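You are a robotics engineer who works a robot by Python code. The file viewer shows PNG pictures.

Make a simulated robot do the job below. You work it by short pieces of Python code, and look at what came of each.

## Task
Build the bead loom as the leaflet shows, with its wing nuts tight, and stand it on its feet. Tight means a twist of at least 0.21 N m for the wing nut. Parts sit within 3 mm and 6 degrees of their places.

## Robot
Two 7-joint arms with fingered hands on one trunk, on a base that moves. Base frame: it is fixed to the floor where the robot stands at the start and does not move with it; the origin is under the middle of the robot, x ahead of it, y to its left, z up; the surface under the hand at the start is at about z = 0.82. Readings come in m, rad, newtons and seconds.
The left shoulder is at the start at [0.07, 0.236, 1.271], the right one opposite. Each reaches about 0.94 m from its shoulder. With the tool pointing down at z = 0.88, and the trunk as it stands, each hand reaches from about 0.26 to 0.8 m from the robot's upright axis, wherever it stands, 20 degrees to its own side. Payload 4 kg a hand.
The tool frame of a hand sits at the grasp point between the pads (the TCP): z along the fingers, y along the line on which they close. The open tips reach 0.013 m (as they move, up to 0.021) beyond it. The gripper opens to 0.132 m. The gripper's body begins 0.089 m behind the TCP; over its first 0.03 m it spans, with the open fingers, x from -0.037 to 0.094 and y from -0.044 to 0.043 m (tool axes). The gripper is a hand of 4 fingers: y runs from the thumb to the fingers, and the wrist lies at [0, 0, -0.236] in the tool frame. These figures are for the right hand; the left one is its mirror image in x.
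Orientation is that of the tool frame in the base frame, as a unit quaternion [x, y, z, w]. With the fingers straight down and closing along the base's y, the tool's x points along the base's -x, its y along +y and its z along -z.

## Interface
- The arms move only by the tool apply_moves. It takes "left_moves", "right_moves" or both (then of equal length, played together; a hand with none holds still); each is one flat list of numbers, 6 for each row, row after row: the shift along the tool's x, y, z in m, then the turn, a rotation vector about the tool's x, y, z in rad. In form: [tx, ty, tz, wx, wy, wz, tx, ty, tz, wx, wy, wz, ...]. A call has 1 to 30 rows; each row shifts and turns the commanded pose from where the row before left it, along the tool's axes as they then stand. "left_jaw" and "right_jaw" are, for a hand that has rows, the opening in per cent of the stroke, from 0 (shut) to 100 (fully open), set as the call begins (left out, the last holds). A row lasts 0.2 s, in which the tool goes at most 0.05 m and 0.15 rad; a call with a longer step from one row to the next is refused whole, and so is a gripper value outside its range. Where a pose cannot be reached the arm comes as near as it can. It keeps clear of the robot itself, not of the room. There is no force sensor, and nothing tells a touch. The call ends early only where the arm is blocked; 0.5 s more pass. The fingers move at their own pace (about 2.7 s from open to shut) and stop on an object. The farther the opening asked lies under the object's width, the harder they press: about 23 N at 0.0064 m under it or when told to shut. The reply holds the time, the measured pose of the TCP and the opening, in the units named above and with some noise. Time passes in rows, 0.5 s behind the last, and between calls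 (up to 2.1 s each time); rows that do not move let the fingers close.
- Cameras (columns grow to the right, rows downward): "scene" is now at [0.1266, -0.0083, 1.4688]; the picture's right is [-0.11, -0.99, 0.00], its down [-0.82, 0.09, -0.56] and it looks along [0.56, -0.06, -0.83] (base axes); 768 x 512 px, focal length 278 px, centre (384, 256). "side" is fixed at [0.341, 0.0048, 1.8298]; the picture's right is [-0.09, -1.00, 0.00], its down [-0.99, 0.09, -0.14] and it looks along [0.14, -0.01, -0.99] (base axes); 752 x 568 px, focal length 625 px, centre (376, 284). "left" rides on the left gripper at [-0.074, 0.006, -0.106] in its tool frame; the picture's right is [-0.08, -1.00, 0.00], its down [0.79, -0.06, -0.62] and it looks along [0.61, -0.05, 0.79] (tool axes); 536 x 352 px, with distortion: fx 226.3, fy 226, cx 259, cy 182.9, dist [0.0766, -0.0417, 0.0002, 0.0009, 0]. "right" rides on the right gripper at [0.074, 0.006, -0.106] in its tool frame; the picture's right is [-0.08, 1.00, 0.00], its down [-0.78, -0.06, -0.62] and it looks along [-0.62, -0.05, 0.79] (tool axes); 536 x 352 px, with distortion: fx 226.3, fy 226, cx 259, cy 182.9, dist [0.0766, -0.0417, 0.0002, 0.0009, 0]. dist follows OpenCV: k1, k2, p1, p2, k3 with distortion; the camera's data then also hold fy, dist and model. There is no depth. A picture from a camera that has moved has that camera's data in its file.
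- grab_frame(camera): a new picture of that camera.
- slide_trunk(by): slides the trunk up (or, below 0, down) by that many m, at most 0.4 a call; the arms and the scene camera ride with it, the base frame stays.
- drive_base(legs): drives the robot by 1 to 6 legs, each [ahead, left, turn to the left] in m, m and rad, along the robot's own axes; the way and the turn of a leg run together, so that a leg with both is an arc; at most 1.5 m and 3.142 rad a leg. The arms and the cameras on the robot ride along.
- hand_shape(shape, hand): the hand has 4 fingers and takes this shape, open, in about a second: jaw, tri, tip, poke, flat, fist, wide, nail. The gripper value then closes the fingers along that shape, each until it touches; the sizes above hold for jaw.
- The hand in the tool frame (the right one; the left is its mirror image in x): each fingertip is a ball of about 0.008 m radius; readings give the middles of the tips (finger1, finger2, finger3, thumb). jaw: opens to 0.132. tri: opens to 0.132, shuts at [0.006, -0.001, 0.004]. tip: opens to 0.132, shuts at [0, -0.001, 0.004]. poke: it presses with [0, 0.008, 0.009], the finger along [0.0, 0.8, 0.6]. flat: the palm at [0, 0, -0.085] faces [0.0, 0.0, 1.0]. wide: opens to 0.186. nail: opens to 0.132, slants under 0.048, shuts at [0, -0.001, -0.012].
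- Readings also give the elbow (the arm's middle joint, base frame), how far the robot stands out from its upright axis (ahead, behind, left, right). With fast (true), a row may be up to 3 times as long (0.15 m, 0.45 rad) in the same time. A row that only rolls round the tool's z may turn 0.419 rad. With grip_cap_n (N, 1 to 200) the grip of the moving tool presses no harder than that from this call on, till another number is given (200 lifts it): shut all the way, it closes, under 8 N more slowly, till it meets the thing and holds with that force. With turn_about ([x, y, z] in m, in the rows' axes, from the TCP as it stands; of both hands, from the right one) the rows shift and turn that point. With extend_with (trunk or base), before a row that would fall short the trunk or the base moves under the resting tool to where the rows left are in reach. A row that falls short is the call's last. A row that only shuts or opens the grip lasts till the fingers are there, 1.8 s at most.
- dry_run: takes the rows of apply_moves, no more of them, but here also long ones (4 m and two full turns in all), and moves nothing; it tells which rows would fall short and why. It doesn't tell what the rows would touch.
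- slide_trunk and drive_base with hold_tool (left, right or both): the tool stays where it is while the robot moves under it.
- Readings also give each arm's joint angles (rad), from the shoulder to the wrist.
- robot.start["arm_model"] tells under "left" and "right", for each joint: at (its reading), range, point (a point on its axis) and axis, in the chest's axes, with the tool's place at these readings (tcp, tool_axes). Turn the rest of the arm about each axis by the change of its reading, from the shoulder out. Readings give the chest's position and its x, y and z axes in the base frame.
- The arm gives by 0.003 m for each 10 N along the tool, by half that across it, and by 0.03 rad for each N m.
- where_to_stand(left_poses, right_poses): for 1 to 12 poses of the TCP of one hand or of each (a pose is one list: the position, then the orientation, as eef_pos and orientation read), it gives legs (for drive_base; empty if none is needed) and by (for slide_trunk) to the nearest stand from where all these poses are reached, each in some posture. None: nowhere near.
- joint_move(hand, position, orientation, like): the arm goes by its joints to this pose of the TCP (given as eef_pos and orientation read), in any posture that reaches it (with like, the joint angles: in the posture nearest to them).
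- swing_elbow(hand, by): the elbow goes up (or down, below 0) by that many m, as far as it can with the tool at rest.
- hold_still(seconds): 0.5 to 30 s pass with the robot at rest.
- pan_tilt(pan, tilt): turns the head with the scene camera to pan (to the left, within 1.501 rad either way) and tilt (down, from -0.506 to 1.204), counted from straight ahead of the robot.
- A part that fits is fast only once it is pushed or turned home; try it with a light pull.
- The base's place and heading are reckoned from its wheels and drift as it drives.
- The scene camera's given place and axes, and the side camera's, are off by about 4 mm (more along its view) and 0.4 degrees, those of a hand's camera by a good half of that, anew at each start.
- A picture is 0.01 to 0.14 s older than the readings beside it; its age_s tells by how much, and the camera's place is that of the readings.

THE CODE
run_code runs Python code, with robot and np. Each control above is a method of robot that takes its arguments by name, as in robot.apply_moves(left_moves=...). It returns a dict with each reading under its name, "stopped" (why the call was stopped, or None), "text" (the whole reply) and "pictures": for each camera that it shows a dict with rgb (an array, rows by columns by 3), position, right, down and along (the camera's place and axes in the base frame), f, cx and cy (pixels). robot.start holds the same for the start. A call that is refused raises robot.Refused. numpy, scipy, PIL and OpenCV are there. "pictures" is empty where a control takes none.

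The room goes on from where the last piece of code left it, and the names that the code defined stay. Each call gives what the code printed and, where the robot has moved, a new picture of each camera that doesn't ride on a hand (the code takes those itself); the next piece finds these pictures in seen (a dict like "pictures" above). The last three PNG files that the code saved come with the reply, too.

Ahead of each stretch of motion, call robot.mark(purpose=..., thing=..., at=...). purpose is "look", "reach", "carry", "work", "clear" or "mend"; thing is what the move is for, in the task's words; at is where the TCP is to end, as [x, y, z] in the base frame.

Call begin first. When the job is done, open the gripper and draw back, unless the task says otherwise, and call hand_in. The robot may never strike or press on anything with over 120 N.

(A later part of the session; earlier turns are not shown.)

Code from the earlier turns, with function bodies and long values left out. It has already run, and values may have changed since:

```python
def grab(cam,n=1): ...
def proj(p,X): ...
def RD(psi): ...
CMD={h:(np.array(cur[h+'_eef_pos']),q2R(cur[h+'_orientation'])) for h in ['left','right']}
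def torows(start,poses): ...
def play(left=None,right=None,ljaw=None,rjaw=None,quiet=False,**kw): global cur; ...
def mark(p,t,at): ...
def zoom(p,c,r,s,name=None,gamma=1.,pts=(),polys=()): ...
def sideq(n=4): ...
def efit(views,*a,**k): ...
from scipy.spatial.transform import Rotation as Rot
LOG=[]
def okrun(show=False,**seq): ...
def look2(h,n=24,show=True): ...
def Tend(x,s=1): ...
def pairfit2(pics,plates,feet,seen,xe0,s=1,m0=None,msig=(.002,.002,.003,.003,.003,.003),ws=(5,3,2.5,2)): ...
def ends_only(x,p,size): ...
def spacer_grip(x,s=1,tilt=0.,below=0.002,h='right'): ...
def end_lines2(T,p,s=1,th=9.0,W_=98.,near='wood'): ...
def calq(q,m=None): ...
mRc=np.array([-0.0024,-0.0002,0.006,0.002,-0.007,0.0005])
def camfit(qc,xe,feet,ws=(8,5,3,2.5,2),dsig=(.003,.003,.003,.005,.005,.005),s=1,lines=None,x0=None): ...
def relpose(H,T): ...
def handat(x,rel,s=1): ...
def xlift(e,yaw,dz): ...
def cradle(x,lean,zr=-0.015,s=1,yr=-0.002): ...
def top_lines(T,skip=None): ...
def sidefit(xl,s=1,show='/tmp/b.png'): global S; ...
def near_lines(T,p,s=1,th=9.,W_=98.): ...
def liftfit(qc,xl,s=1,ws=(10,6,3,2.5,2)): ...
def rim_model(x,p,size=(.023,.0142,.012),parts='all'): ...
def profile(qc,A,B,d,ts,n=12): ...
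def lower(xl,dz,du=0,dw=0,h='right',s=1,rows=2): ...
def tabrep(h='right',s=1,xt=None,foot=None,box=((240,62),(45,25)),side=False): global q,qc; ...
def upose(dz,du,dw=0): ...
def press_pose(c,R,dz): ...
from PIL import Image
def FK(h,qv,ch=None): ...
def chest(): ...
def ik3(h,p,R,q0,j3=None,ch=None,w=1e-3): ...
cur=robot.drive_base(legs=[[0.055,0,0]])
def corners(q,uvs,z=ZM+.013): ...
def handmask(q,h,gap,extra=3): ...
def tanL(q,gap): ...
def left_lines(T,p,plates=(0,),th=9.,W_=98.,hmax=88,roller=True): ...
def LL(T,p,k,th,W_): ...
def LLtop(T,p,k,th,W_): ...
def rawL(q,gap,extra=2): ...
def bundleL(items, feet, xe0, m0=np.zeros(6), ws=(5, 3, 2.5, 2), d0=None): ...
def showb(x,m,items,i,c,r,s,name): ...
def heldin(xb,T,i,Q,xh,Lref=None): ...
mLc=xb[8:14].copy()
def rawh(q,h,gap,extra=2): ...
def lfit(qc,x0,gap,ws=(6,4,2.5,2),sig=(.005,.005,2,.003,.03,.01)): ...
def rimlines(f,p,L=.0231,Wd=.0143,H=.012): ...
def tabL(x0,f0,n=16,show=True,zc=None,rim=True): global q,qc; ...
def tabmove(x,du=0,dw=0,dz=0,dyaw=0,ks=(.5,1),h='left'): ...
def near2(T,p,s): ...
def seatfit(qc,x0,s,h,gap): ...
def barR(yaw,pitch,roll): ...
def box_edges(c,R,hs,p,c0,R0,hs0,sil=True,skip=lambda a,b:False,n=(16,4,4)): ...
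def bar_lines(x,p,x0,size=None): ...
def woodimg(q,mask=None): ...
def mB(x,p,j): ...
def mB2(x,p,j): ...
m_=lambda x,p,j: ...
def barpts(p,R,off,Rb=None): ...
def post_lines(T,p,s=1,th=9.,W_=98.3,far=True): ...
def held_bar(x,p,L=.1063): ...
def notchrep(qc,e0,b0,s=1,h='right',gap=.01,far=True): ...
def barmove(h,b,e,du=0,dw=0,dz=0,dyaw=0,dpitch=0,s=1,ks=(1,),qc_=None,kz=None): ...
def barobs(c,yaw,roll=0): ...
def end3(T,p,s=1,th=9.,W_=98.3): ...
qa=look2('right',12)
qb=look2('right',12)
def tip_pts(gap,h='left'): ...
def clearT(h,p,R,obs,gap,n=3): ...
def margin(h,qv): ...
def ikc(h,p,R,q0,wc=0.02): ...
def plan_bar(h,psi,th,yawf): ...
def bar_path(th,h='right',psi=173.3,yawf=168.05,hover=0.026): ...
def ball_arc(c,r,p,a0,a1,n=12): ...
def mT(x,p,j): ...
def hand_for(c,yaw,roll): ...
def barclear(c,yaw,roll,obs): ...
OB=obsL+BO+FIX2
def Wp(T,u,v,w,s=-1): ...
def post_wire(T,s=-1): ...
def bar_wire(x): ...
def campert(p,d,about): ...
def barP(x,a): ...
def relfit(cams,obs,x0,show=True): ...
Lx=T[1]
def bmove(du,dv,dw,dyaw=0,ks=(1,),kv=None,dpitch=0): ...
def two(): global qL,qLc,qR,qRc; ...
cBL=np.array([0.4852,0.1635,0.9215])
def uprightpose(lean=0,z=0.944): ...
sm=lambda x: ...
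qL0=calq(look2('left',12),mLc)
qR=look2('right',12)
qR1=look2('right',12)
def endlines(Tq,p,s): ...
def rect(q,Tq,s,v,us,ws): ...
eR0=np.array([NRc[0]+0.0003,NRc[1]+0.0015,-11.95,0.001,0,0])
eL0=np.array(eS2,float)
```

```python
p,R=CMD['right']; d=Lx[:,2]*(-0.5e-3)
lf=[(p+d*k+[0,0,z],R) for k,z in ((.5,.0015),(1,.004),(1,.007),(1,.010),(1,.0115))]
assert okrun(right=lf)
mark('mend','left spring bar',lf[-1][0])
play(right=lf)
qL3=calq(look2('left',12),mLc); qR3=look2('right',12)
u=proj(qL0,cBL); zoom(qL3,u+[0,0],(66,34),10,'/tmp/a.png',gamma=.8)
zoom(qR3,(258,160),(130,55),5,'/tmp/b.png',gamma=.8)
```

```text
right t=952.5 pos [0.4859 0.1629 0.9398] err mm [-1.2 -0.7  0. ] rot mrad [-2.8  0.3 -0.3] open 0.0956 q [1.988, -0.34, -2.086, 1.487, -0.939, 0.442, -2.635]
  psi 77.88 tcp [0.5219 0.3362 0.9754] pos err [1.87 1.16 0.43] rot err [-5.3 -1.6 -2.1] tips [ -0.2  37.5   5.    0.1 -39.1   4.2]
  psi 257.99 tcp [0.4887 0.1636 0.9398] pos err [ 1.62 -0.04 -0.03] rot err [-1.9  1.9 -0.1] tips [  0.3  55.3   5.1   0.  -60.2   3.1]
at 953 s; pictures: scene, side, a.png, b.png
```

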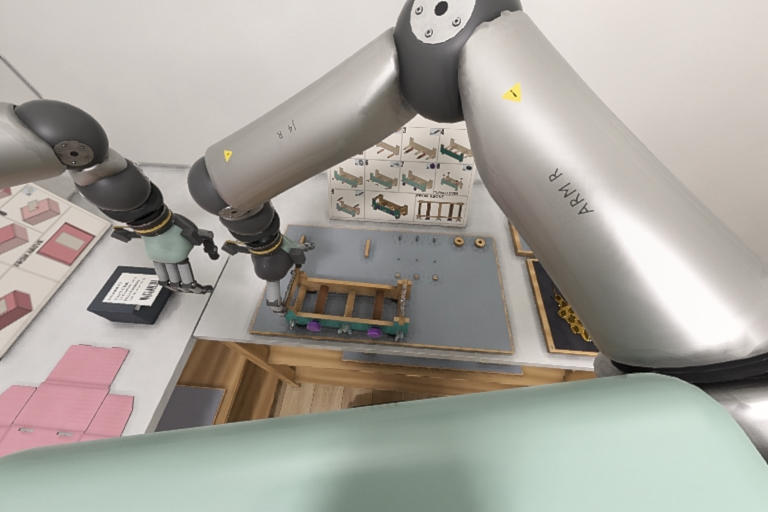

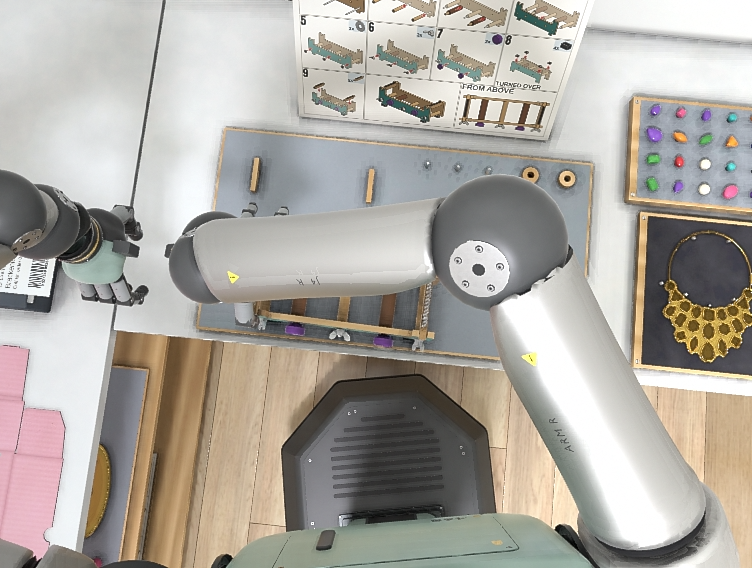

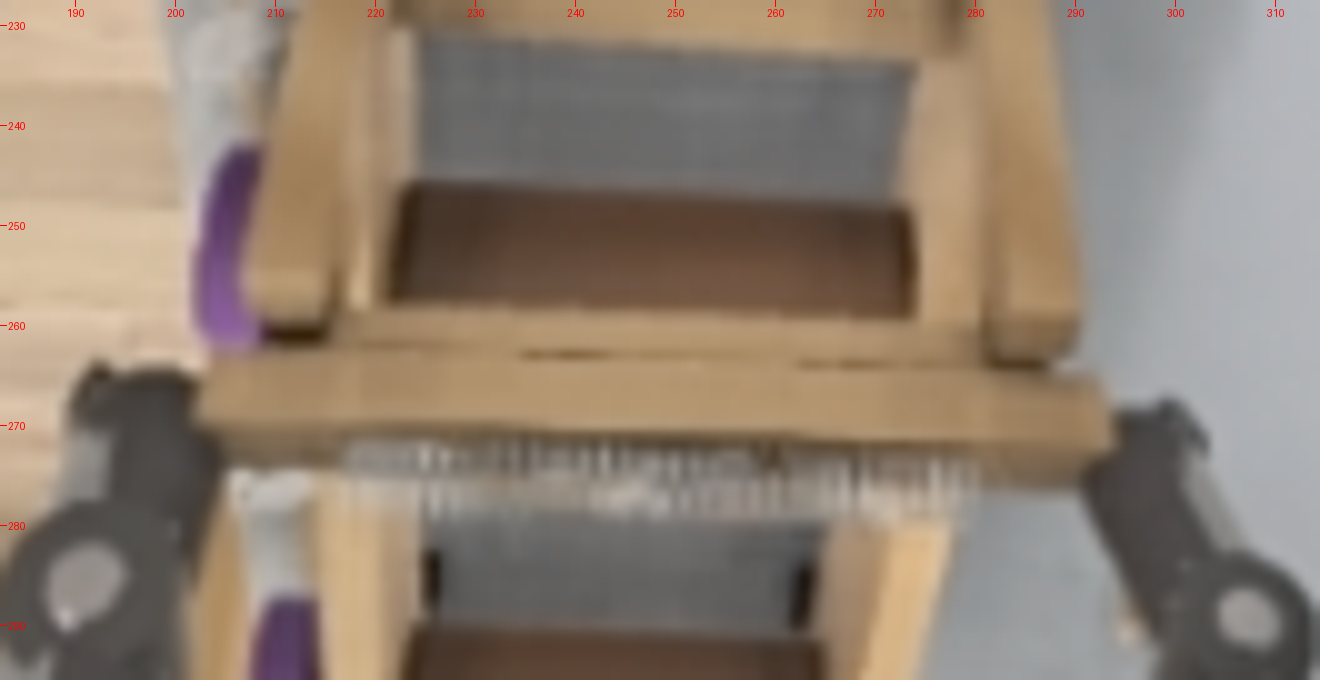

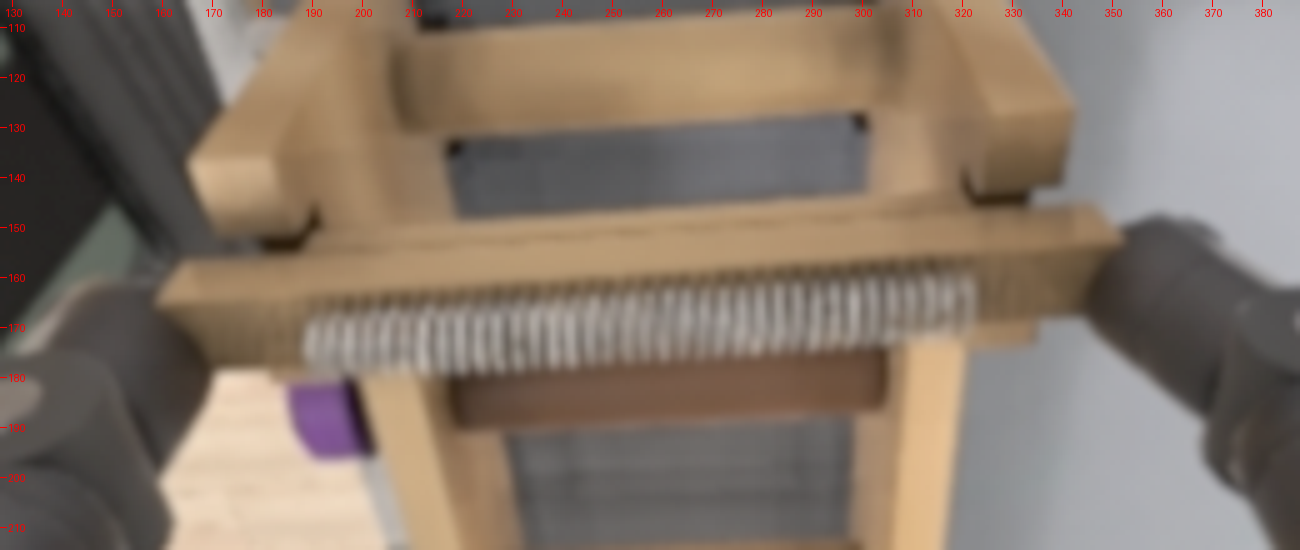

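```python
p,R=CMD['right']
dn=[(p-[0,0,z],R) for z in (.002,.0055,.0095,.0125,.0135)]
mark('mend','left spring bar',dn[-1][0])
assert okrun(right=dn)
play(right=dn)
p=dn[-1][0]
play(right=[dn[-1]]+[(np.r_[p[:2],z],R) for z in (.9265,.9295,.936,.9425,.9455)],rjaw=0.115,grip_cap_n=200,quiet=True)
play(right=[(np.r_[p[:2],z],R) for z in (.946,.946,.945,.944)],rjaw=0.074)
qL4=calq(look2('left',12),mLc); qR4=look2('right',12)
u=proj(qL0,cBL); zoom(qL4,u+[0,4],(66,34),10,'/tmp/a.png',gamma=.8)
zoom(qR4,(258,150),(130,55),5,'/tmp/b.png',gamma=.8)
```

```text
right t=954.0 pos [0.4859 0.1639 0.9267] err mm [-1.2  0.3  0.4] rot mrad [-0.  -0.  -0.3] open 0.095 q [1.962, -0.349, -2.107, 1.477, -0.927, 0.422, -2.635]
right t=958.7 pos [0.4855 0.1628 0.9439] err mm [-1.6 -0.8 -0.1] rot mrad [-2.8  0.3 -0.3] open 0.0741 q [1.997, -0.339, -2.08, 1.489, -0.941, 0.449, -2.635]
  psi 77.88 tcp [0.5219 0.3362 0.9754] pos err [1.87 1.16 0.43] rot err [-5.3 -1.6 -2.1] tips [ -0.2  37.5   5.    0.1 -39.1   4.2]
  psi 257.98 tcp [0.4876 0.1634 0.9439] pos err [ 0.56 -0.17 -0.09] rot err [-2.3  2.3 -0.3] tips [ -0.2  43.5   5.4   0.3 -47.4   4.4]
at 959 s; pictures: scene, side, a.png, b.png
```

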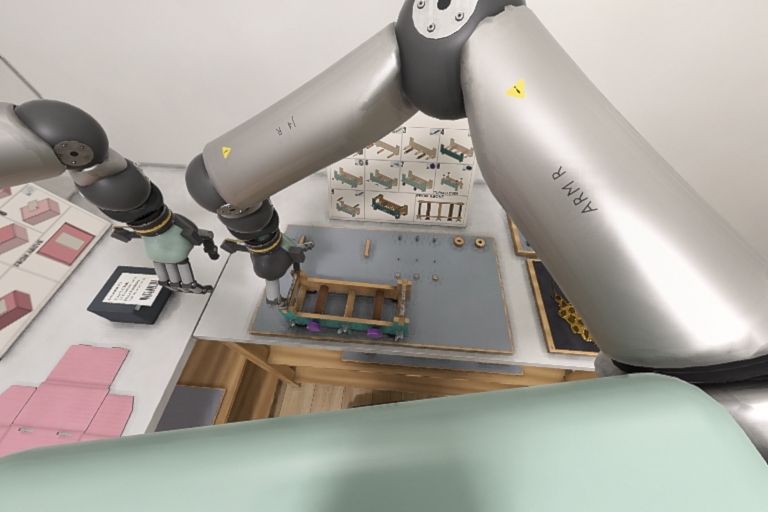

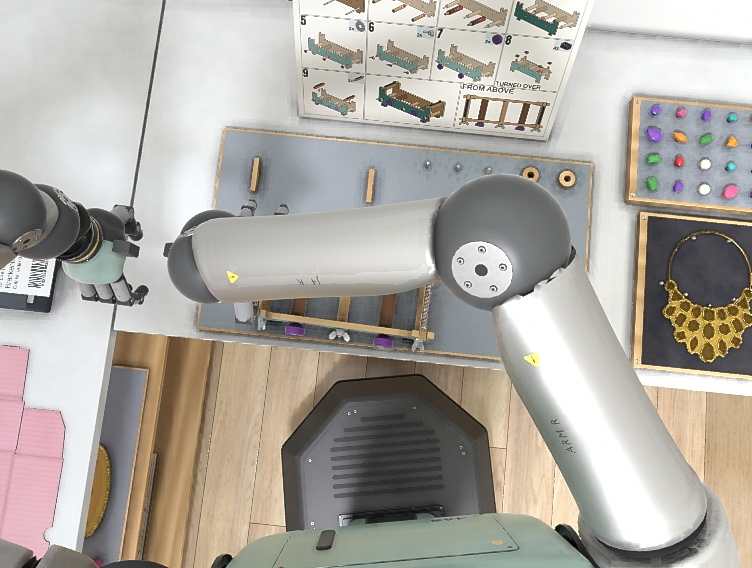

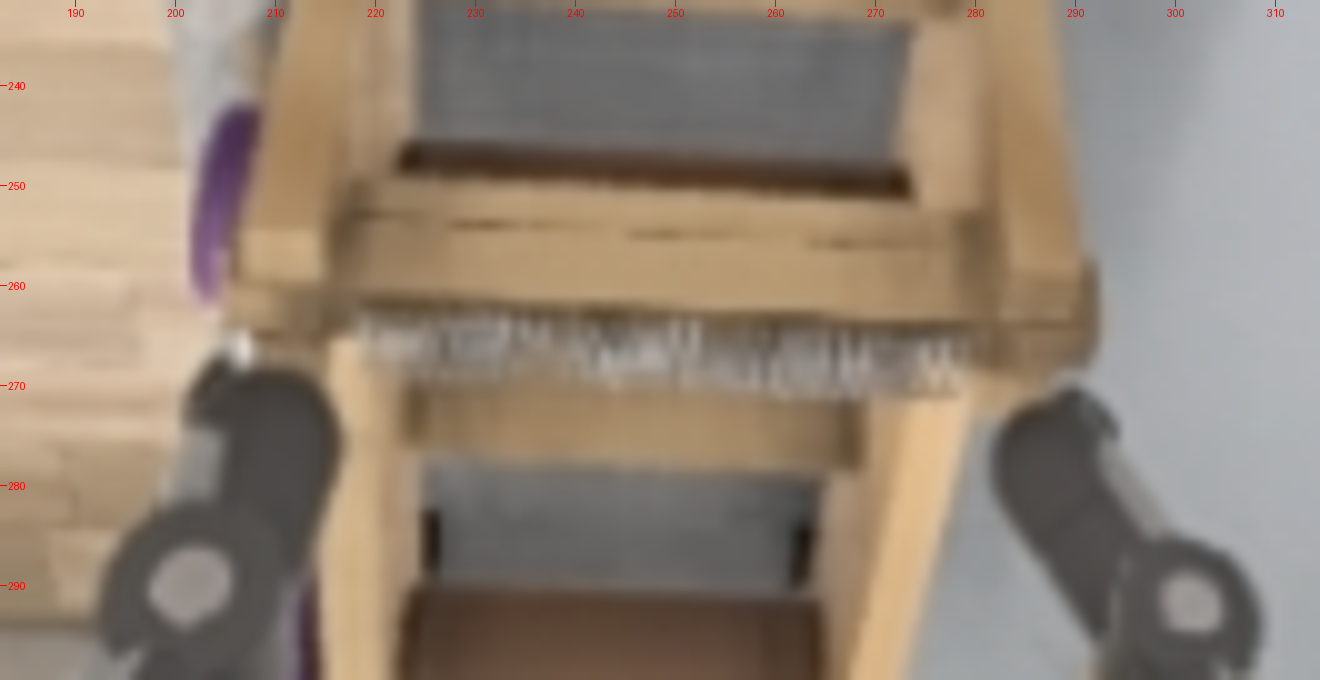

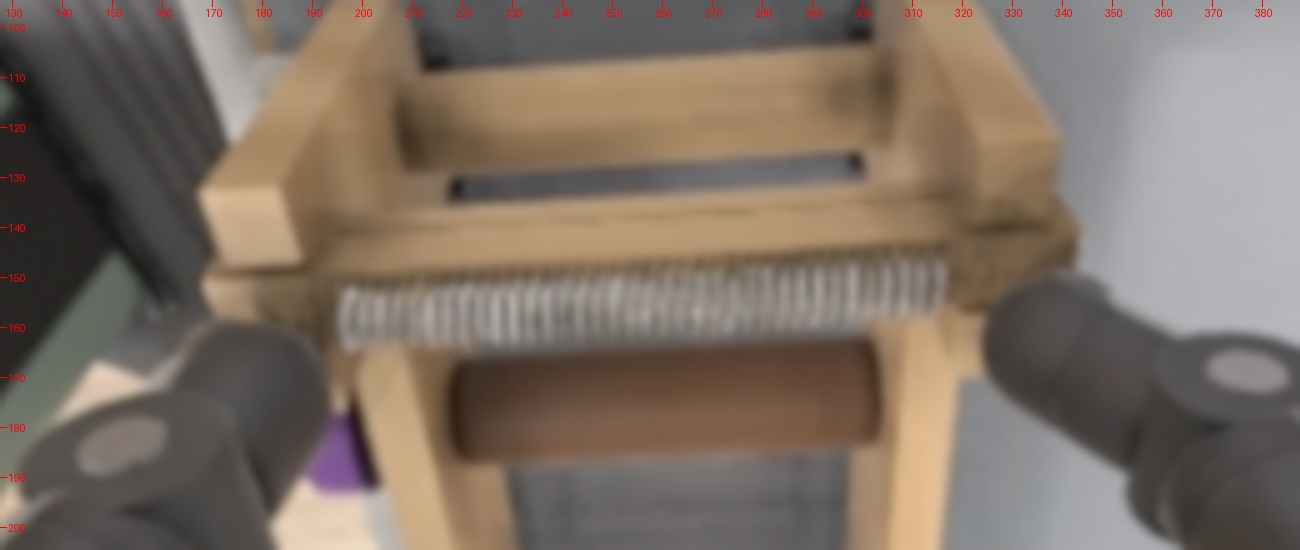

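```python
p,R=CMD['right']; piv=np.array([0,-0.002,0.0125])
def rock(z,th):
    Rn=R@Rot.from_rotvec([th,0,0]).as_matrix(); return np.r_[p[:2],z]+R@piv-Rn@piv,Rn
A_=[rock(z,th) for z,th in ((.941,0),(.936,0),(.930,0),(.925,.02),(.9225,.06),(.922,.10),(.922,.11))]
B_=[rock(.922,th) for th in (.08,.03,-.03,-.08,-.11)]
C_=[rock(z,th) for z,th in ((.923,-.07),(.928,-.03),(.935,0),(.9415,0))]
assert okrun(right=A_+B_+C_)
mark('work','left spring bar',A_[-1][0])
play(right=A_); print(np.array(cur['right_fingertips'])[[1,3]]*1e3)
qA_=look2('right',6); qLA=calq(look2('left',6),mLc)
zoom(qLA,u+[0,4],(66,34),10,'/tmp/a.png',gamma=.8); zoom(qA_,(258,160),(130,55),5,'/tmp/b.png',gamma=.8)
```

```text
right t=960.5 pos [0.4919 0.1654 0.9343] err mm [ 3.5  2.1 12.6] rot mrad [ -4.2 -48.4  -6.3] open 0.0745 q [1.953, -0.332, -2.11, 1.422, -0.915, 0.503, -2.683]
[[ -0.6  46.2   3.1]
 [  0.2 -47.4   3. ]]
  psi 257.7 tcp [0.4931 0.1652 0.9342] pos err [ 4.67  1.89 12.47] rot err [ -2.4 -47.   -5.9] tips [ -0.6  46.2   3.1   0.2 -47.4   3. ]
  psi 77.95 tcp [0.5206 0.3357 0.9759] pos err [0.6  0.66 0.95] rot err [-4.2 -1.1 -0.9] tips [ -0.2  37.5   5.    0.1 -39.1   4.2]
at 960 s; pictures: scene, side, a.png, b.png
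```

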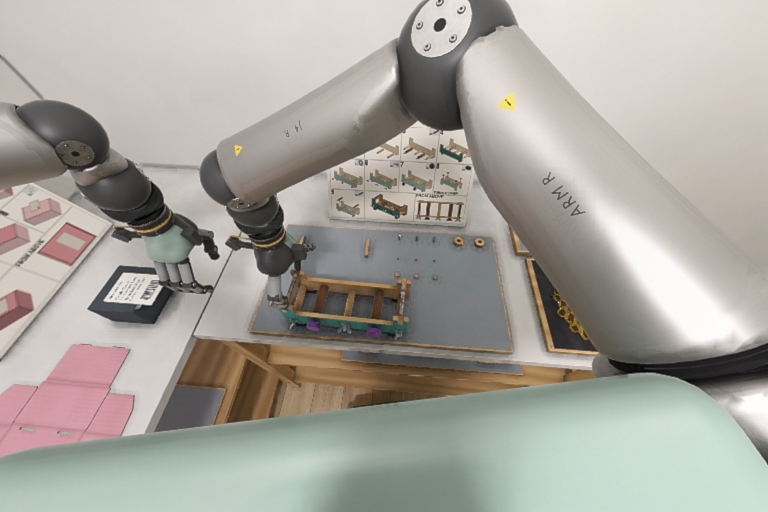

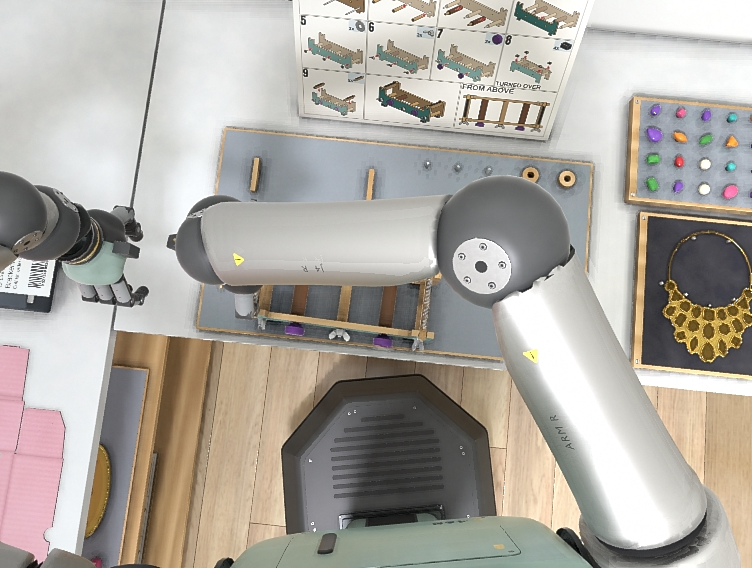

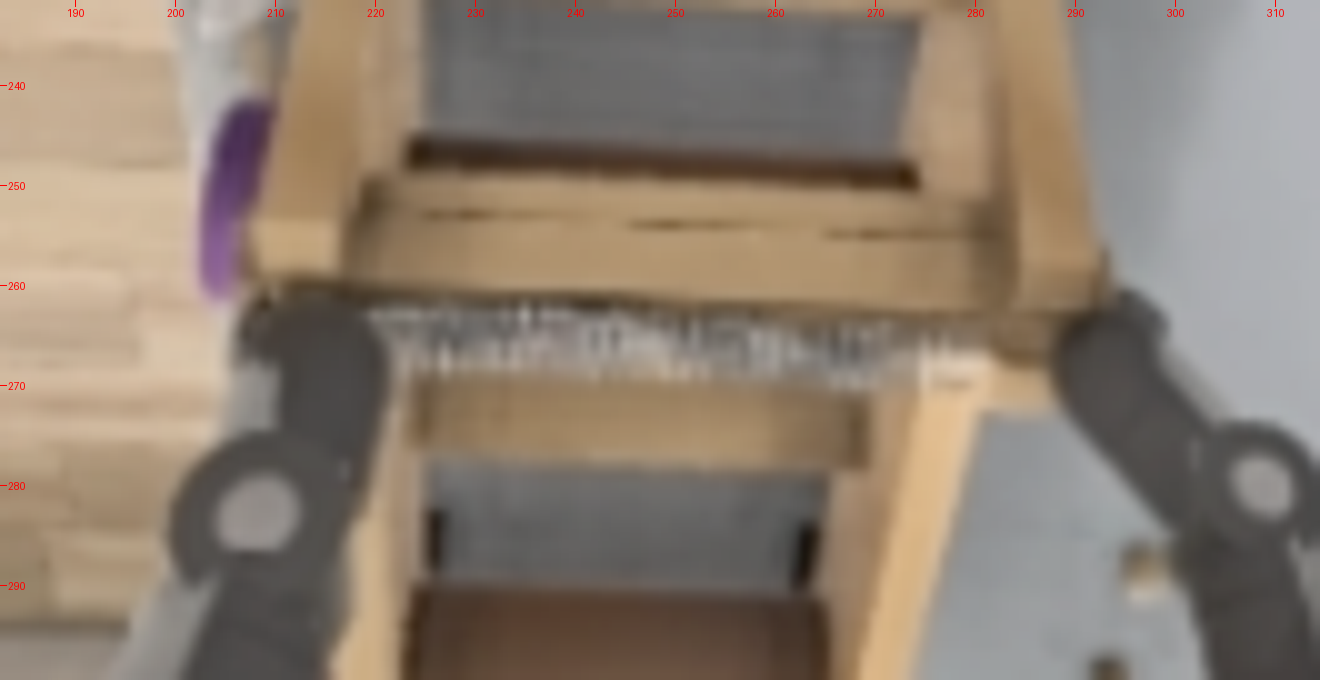

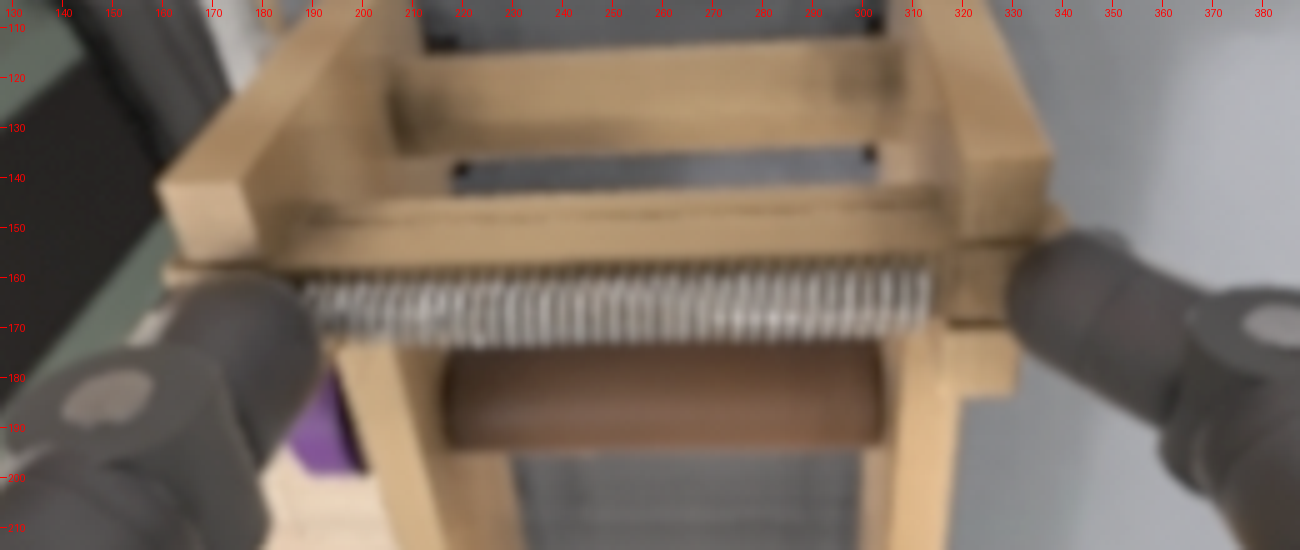

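```python
B_=[rock(z,th) for z,th in ((.9225,.07),(.9225,.01),(.922,-.05),(.921,-.10),(.921,-.11))]
assert okrun(right=B_+C_)
mark('work','left spring bar',B_[-1][0])
play(right=B_); print(np.array(cur['right_fingertips'])[[1,3]]*1e3)
qB_=look2('right',6); qLB=calq(look2('left',6),mLc)
zoom(qLB,u+[0,4],(66,34),10,'/tmp/a.png',gamma=.8); zoom(qB_,(258,160),(130,55),5,'/tmp/b.png',gamma=.8)
play(right=C_)
```

```text
right t=962.0 pos [0.4827 0.168  0.9364] err mm [-3.   4.1 15.3] rot mrad [14.7 18.9  5.9] open 0.0589 q [1.967, -0.36, -2.053, 1.511, -1.0, 0.323, -2.616]
[[ -0.8  36.8   4.2]
 [  0.3 -37.8   2. ]]
  psi 258.48 tcp [0.4863 0.1679 0.9367] pos err [ 0.62  4.02 15.52] rot err [12.8 20.5  9.2] tips [ -0.8  36.8   4.2   0.3 -37.8   2. ]
  psi 77.95 tcp [0.5204 0.3358 0.9759] pos err [0.4  0.78 0.94] rot err [-4.  -0.9 -0.8] tips [ -0.2  37.5   5.    0.1 -39.1   4.2]
right t=963.4 pos [0.4862 0.1633 0.9425] err mm [-0.9 -0.3  1. ] rot mrad [-4.4 -1.  -0.3] open 0.0724 q [1.96, -0.328, -2.051, 1.478, -0.995, 0.414, -2.663]
at 963 s; pictures: scene, side, a.png, b.png
```

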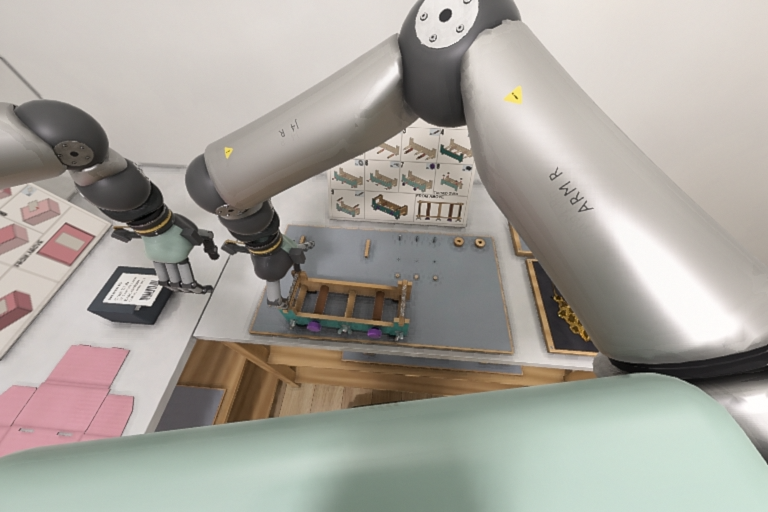

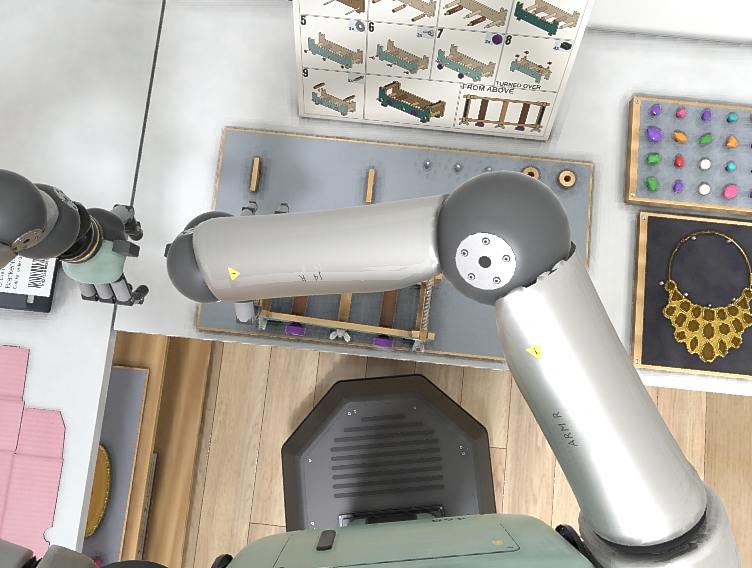

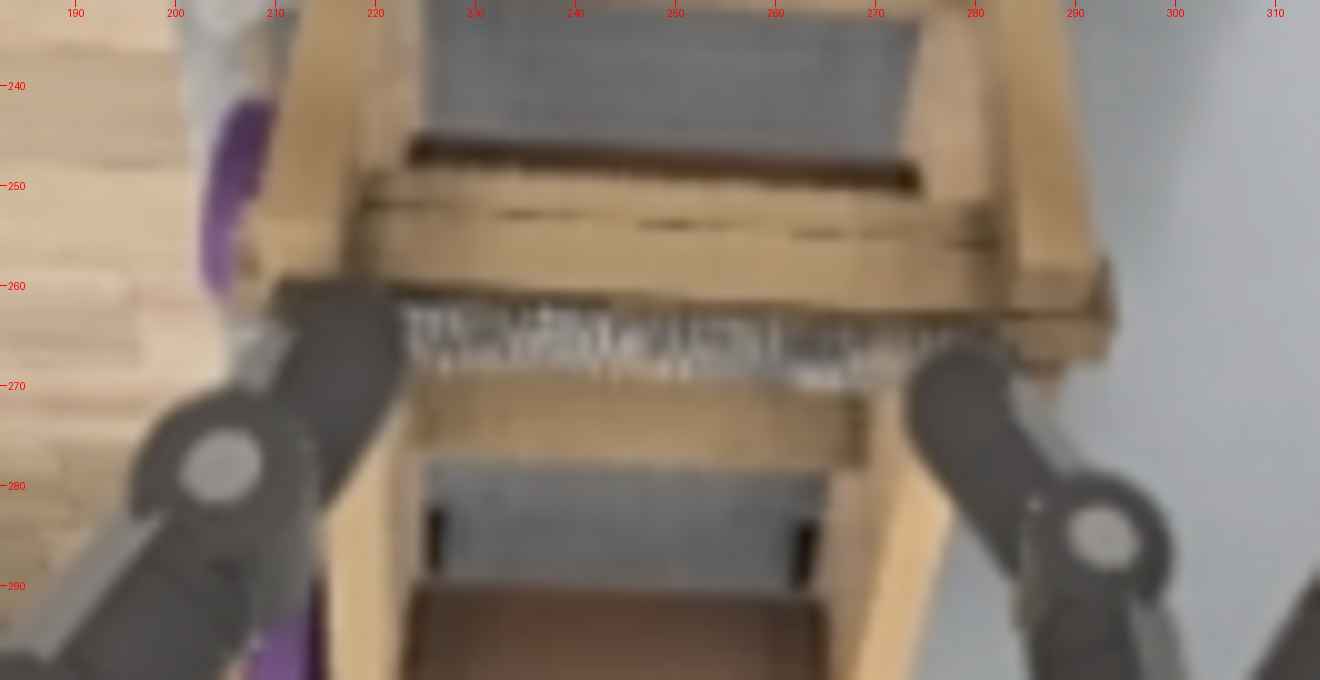

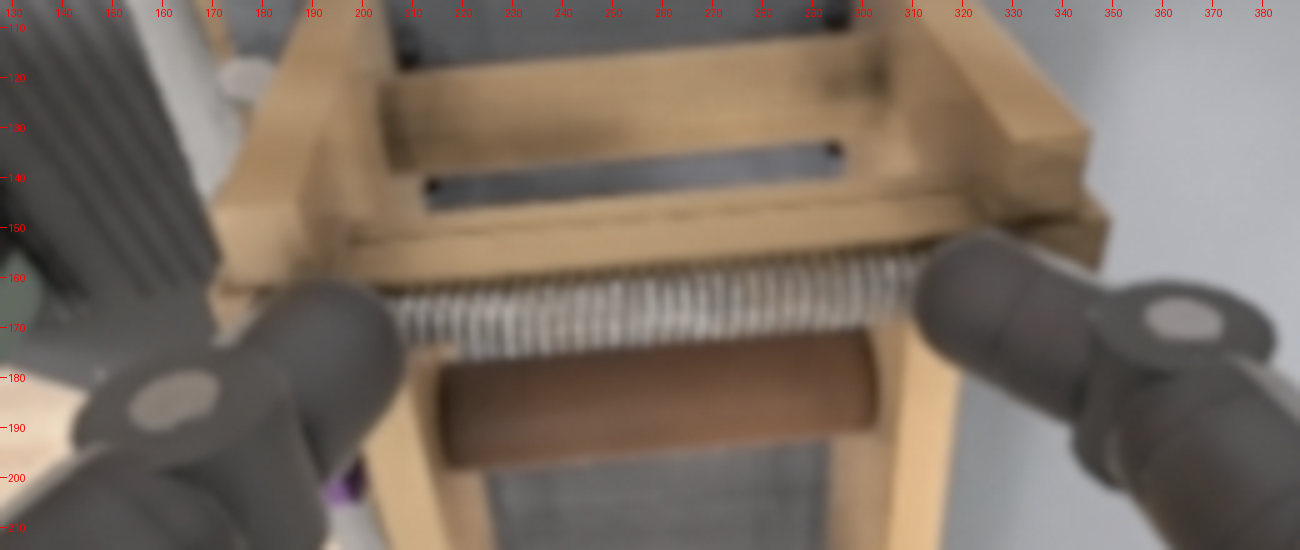

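```python
p,R=CMD['right']
r2=[(np.r_[p[:2],z],R) for z in (.9445,.9455,.9455,.9445,.9415,.936,.929,.925,.9238)]
assert okrun(right=r2)
mark('work','left spring bar',r2[-1][0])
play(right=r2,rjaw=0.117,quiet=True)
qR5=look2('right',12)
pp=r2[-1]
play(right=[pp]*2,rjaw=0.102,grip_cap_n=4)
qL6=calq(look2('left',12),mLc); qR6=look2('right',12)
play(right=[(pp[0]+[0,0,d],R) for d in (.0015,.003,.004)])
qL7=calq(look2('left',12),mLc); qR7=look2('right',12)
im=Image.new('RGB',(1320,1200)); im.paste(zoom(qL6,u+[0,-4],(66,30),10,gamma=.8),(0,0)); im.paste(zoom(qL7,u+[0,-4],(66,30),10,gamma=.8),(0,600)); im.save('/tmp/a.png')
im=Image.new('RGB',(1300,1500))
for i,q_ in enumerate((qR5,qR6,qR7)): im.paste(zoom(q_,(258,168),(130,50),5,gamma=.8),(0,500*i))
im.save('/tmp/b.png')
```

```text
psi 258.09 tcp [0.4883 0.1646 0.9247] pos err [1.22 0.94 0.95] rot err [-3.6 -0.7  1.6] tips [  0.   67.4   4.8   0.5 -67.4   4.2]
right t=967.2 pos [0.486  0.1628 0.9245] err mm [-1.1 -0.8  0.7] rot mrad [-4.4 -1.  -0.3] open 0.1026 q [1.927, -0.34, -2.077, 1.464, -0.977, 0.391, -2.665]
  psi 77.98 tcp [0.5209 0.337  0.9738] pos err [ 0.86  2.02 -1.19] rot err [-3.6 -1.2 -0.4] tips [ -0.2  37.5   5.    0.1 -39.1   4.2]
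  psi 258.09 tcp [0.4883 0.1646 0.9247] pos err [1.24 0.96 0.93] rot err [-3.5 -1.   1.5] tips [  0.7  58.1   6.6  -0.2 -62.1   3.8]
right t=968.3 pos [0.4847 0.1627 0.9286] err mm [-2.4 -0.9  0.8] rot mrad [-4.4 -1.  -0.3] open 0.0998 q [1.934, -0.339, -2.07, 1.47, -0.981, 0.396, -2.663]
  psi 77.98 tcp [0.5209 0.337  0.9738] pos err [ 0.86  2.02 -1.19] rot err [-3.6 -1.2 -0.3] tips [ -0.2  37.5   5.    0.1 -39.1   4.2]
  psi 258.09 tcp [0.4875 0.1648 0.9275] pos err [ 0.44  1.23 -0.31] rot err [-2.9 -1.   1.5] tips [ -0.3  56.4   4.6  -0.7 -60.8   4. ]
at 968 s; pictures: scene, side, a.png, b.png
```

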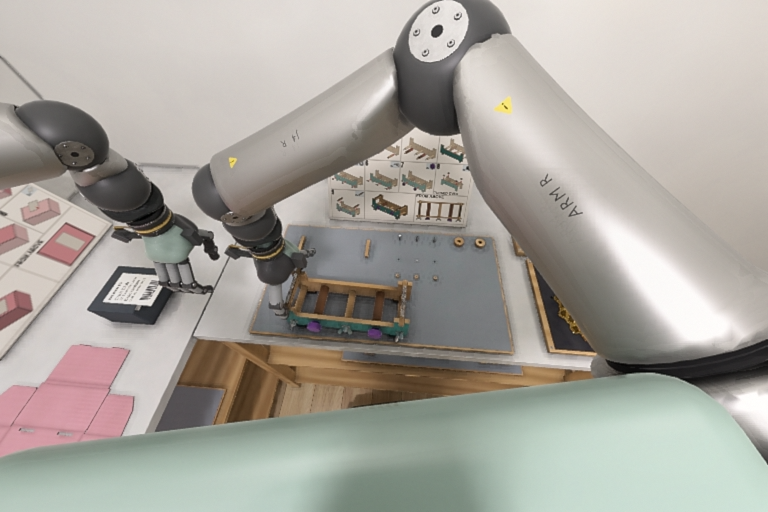

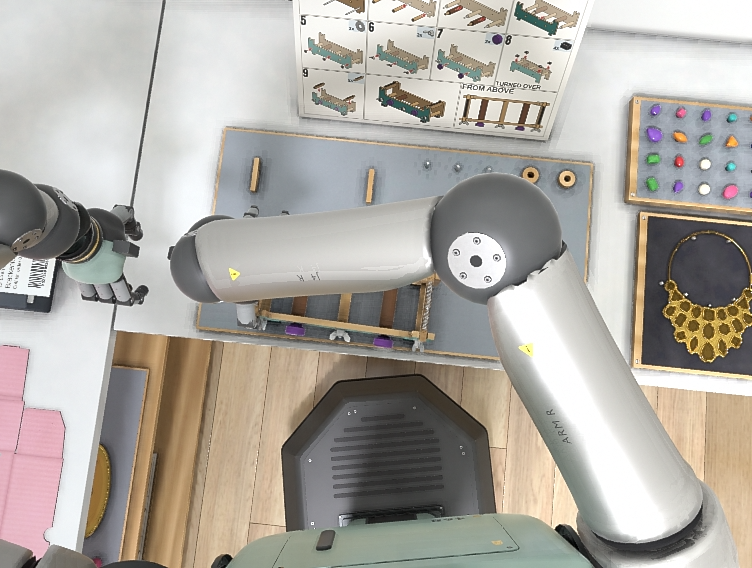

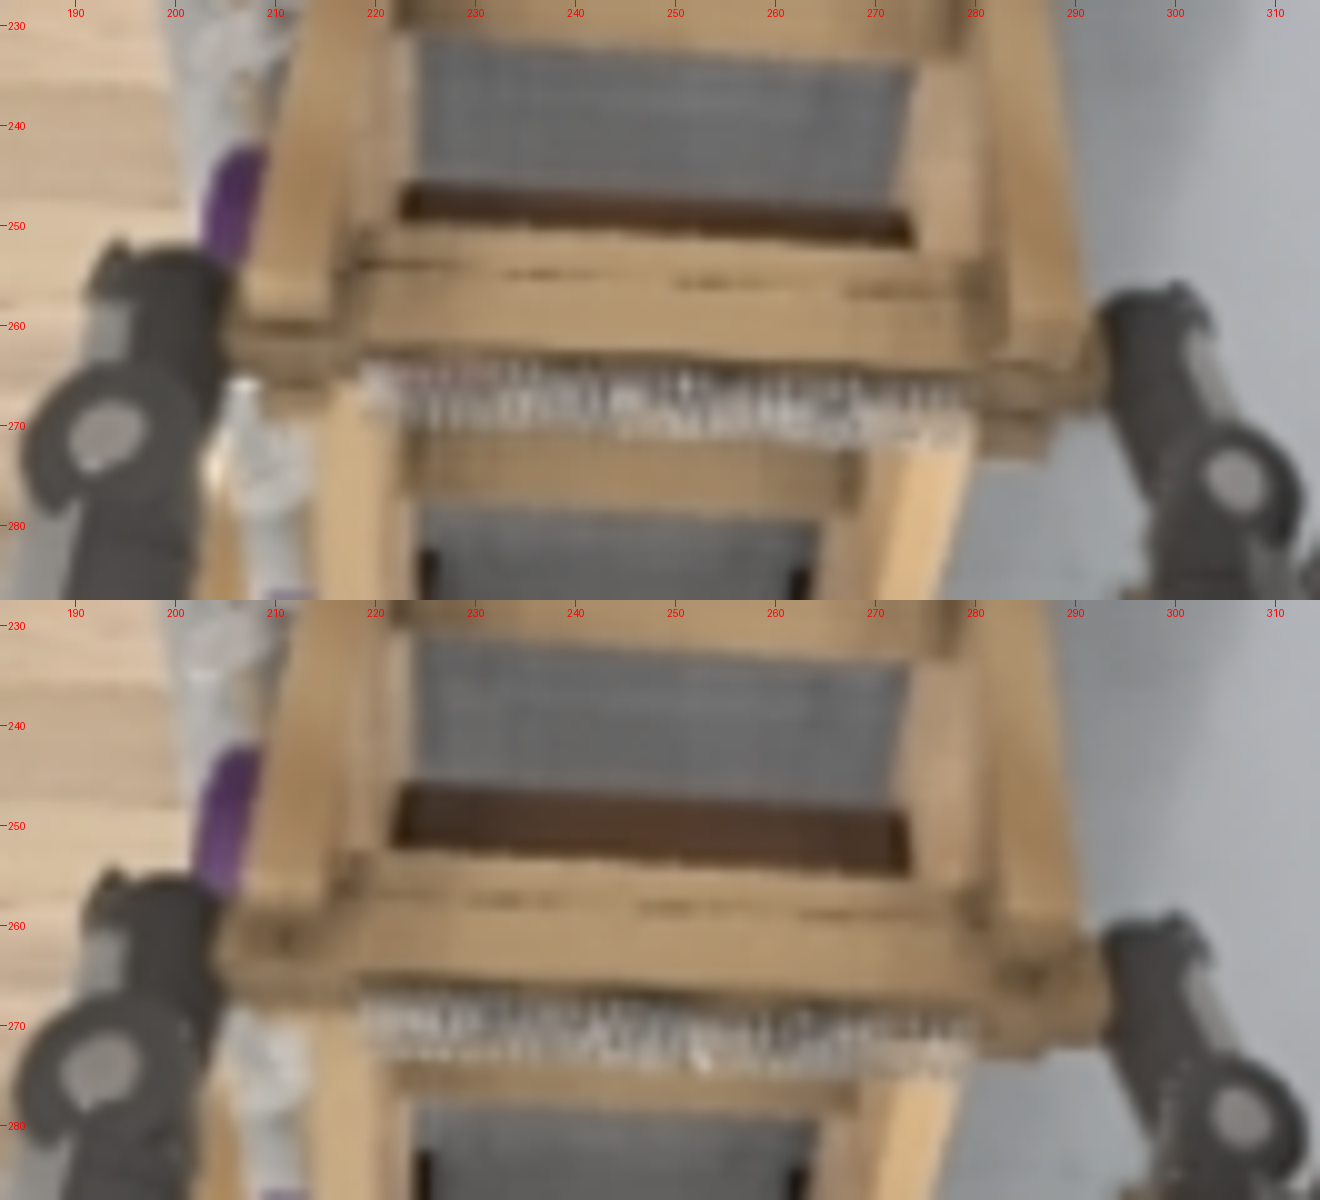

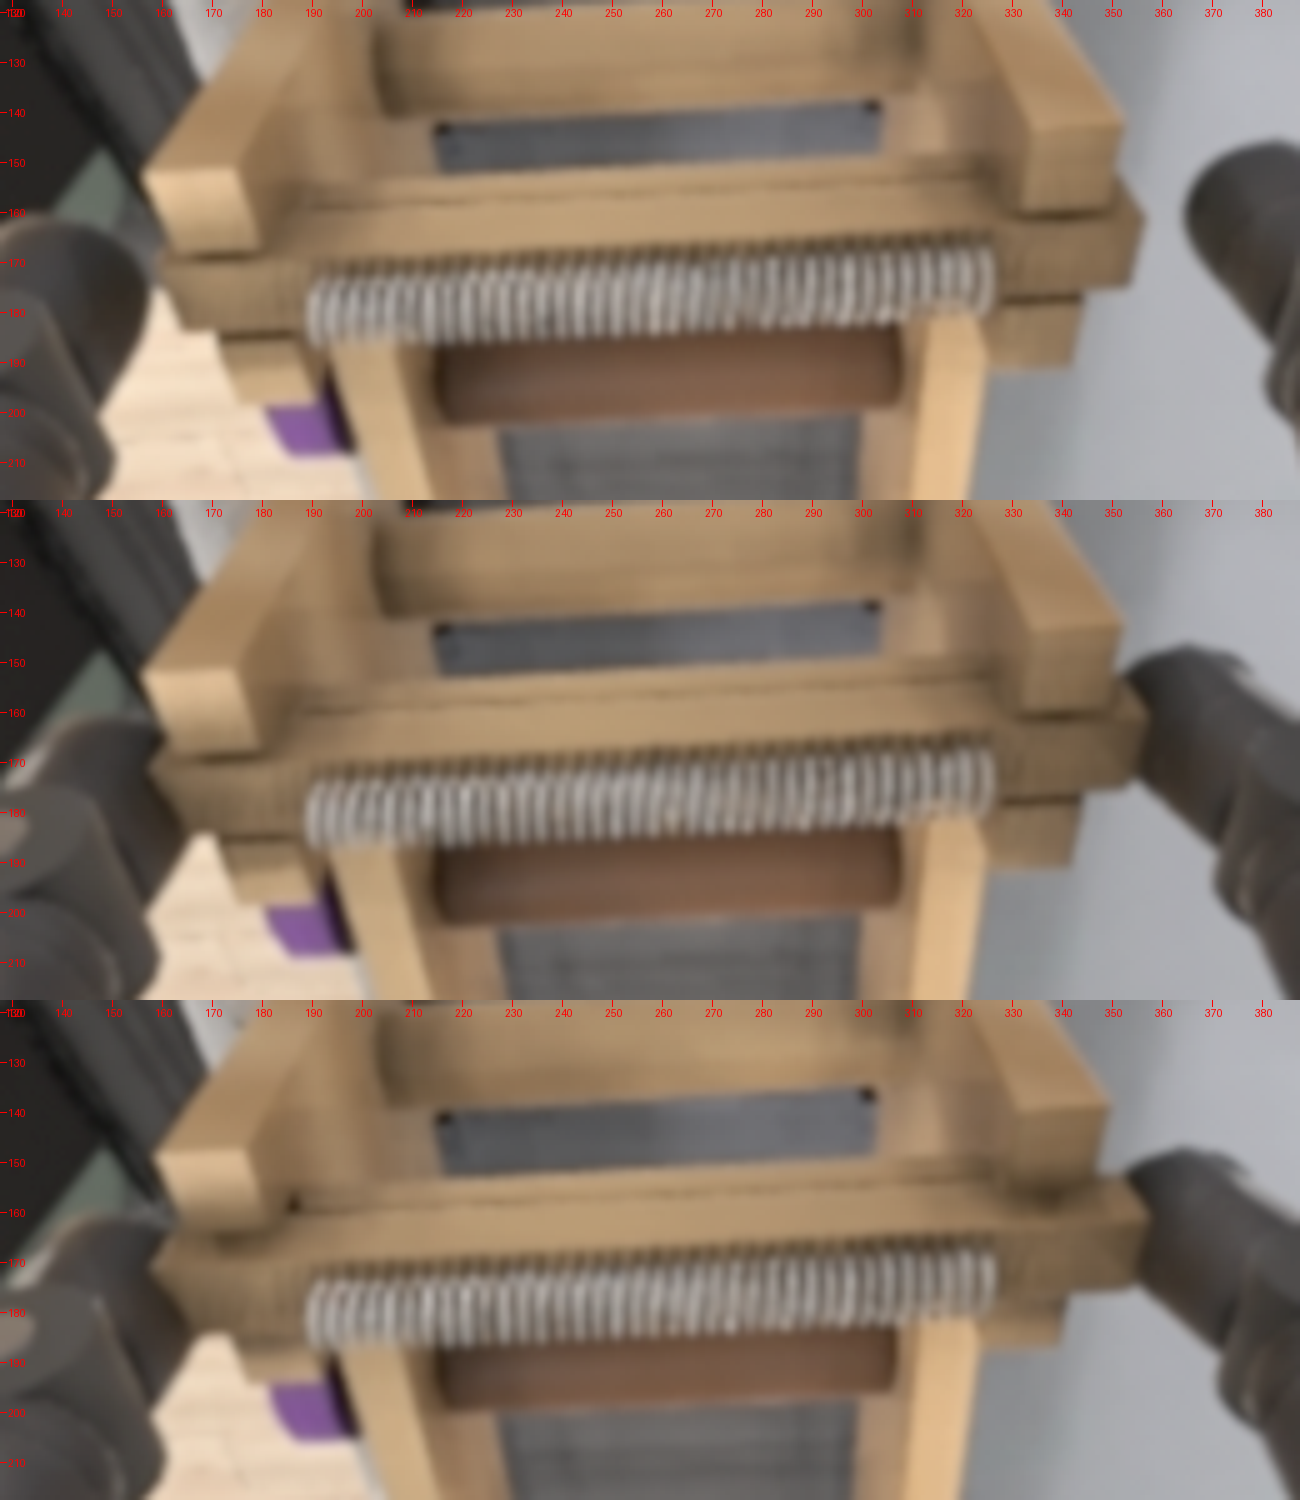

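```python
p,R=CMD['right']
dn=[(p-[0,0,z],R) for z in (.002,.0042,.0056,.006)]
assert okrun(right=dn)
mark('carry','left spring bar',dn[-1][0])
play(right=dn)
p=dn[-1][0]; pe=np.array([0.47,-0.27,1.01]); wd=[dn[-1]]*2
for k in np.linspace(0,1,19)[1:]:
    kk=sm((k-.2)/.8); pos=np.r_[p[:2]+(pe[:2]-p[:2])*kk,p[2]+(pe[2]-p[2])*sm(k/.5)]
    wd.append((pos,RD(258+(185-258)*kk)))
rw=np.array(torows(CMD['right'],wd)).reshape(-1,6); print(np.linalg.norm(rw[:,:3],axis=1).max(),np.linalg.norm(rw[:,3:],axis=1).max())
cl=[clearT('right',a,b,OB+barobs(cBL,168.05),0.119,1)[0] for a,b in wd]; print(cl)
assert min(c[0] for c in cl)>3 and okrun(right=wd)
mark('clear','bead loom',pe)
play(right=wd,rjaw=0.121,grip_cap_n=200)
qS=sideq(24); Image.fromarray(qS['rgb']).crop((225,225,465,365)).resize((1680,980),Image.LANCZOS).save('/tmp/a.png')
qC=grab('scene',24); Image.fromarray(qC['rgb']).crop((265,255,425,350)).resize((1600,950),Image.LANCZOS).save('/tmp/b.png')
qLf=calq(look2('left',24),mLc); zoom(qLf,(250,262),(75,66),9,'/tmp/c.png',gamma=.8)
```

```text
right t=969.5 pos [0.4849 0.1634 0.9238] err mm [-2.2 -0.2  2. ] rot mrad [-4.4 -1.  -0.3] open 0.0989 q [1.923, -0.342, -2.079, 1.464, -0.976, 0.389, -2.663]
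0.045052085640925055 0.13227398731082168
[(3.1, 'beam', 'th.0'), (3.1, 'beam', 'th.0'), (3.8, 'beam', 'th.0'), (5.9, 'beam', 'th.0'), (11.5, 'beam', 'th.0'), (22.8, 'beam', 'th.0'), (35.9, 'beam', 'th.0'), (49.7, 'teal post', 'th.0'), (66.9, 'teal post', 'th.0'), (88.4, 'teal post', 'th.0'), (100.8, 'teal', 'th.0'), (83.1, 'wood post', 'f2.0'), (81.7, 'Rbeam', 'f2.0'), (69.3, 'Rspring', 'th.0'), (64.0, 'Rspring', 'th.0'), (73.8, 'Rspring', 'th.0'), (87.1, 'wood post', 'th.0'), (101.8, 'wood post', 'th.0'), (113.1, 'wood post', 'th.0'), (117.4, 'wood post', 'th.0')]
right t=975.7 pos [ 0.4697 -0.2705  1.0099] err mm [-0.3 -0.5 -0.1] rot mrad [3.8 4.2 0.8] open 0.1211 q [2.211, 0.955, -2.175, 2.257, -1.297, 0.237, -2.005]
  psi 77.94 tcp [0.5211 0.3365 0.9766] pos err [1.09 1.54 1.58] rot err [-3.5 -2.9 -1.1] tips [ -0.2  37.5   5.    0.1 -39.1   4.2]
at 976 s; pictures: scene, side, a.png, b.png, c.png
```

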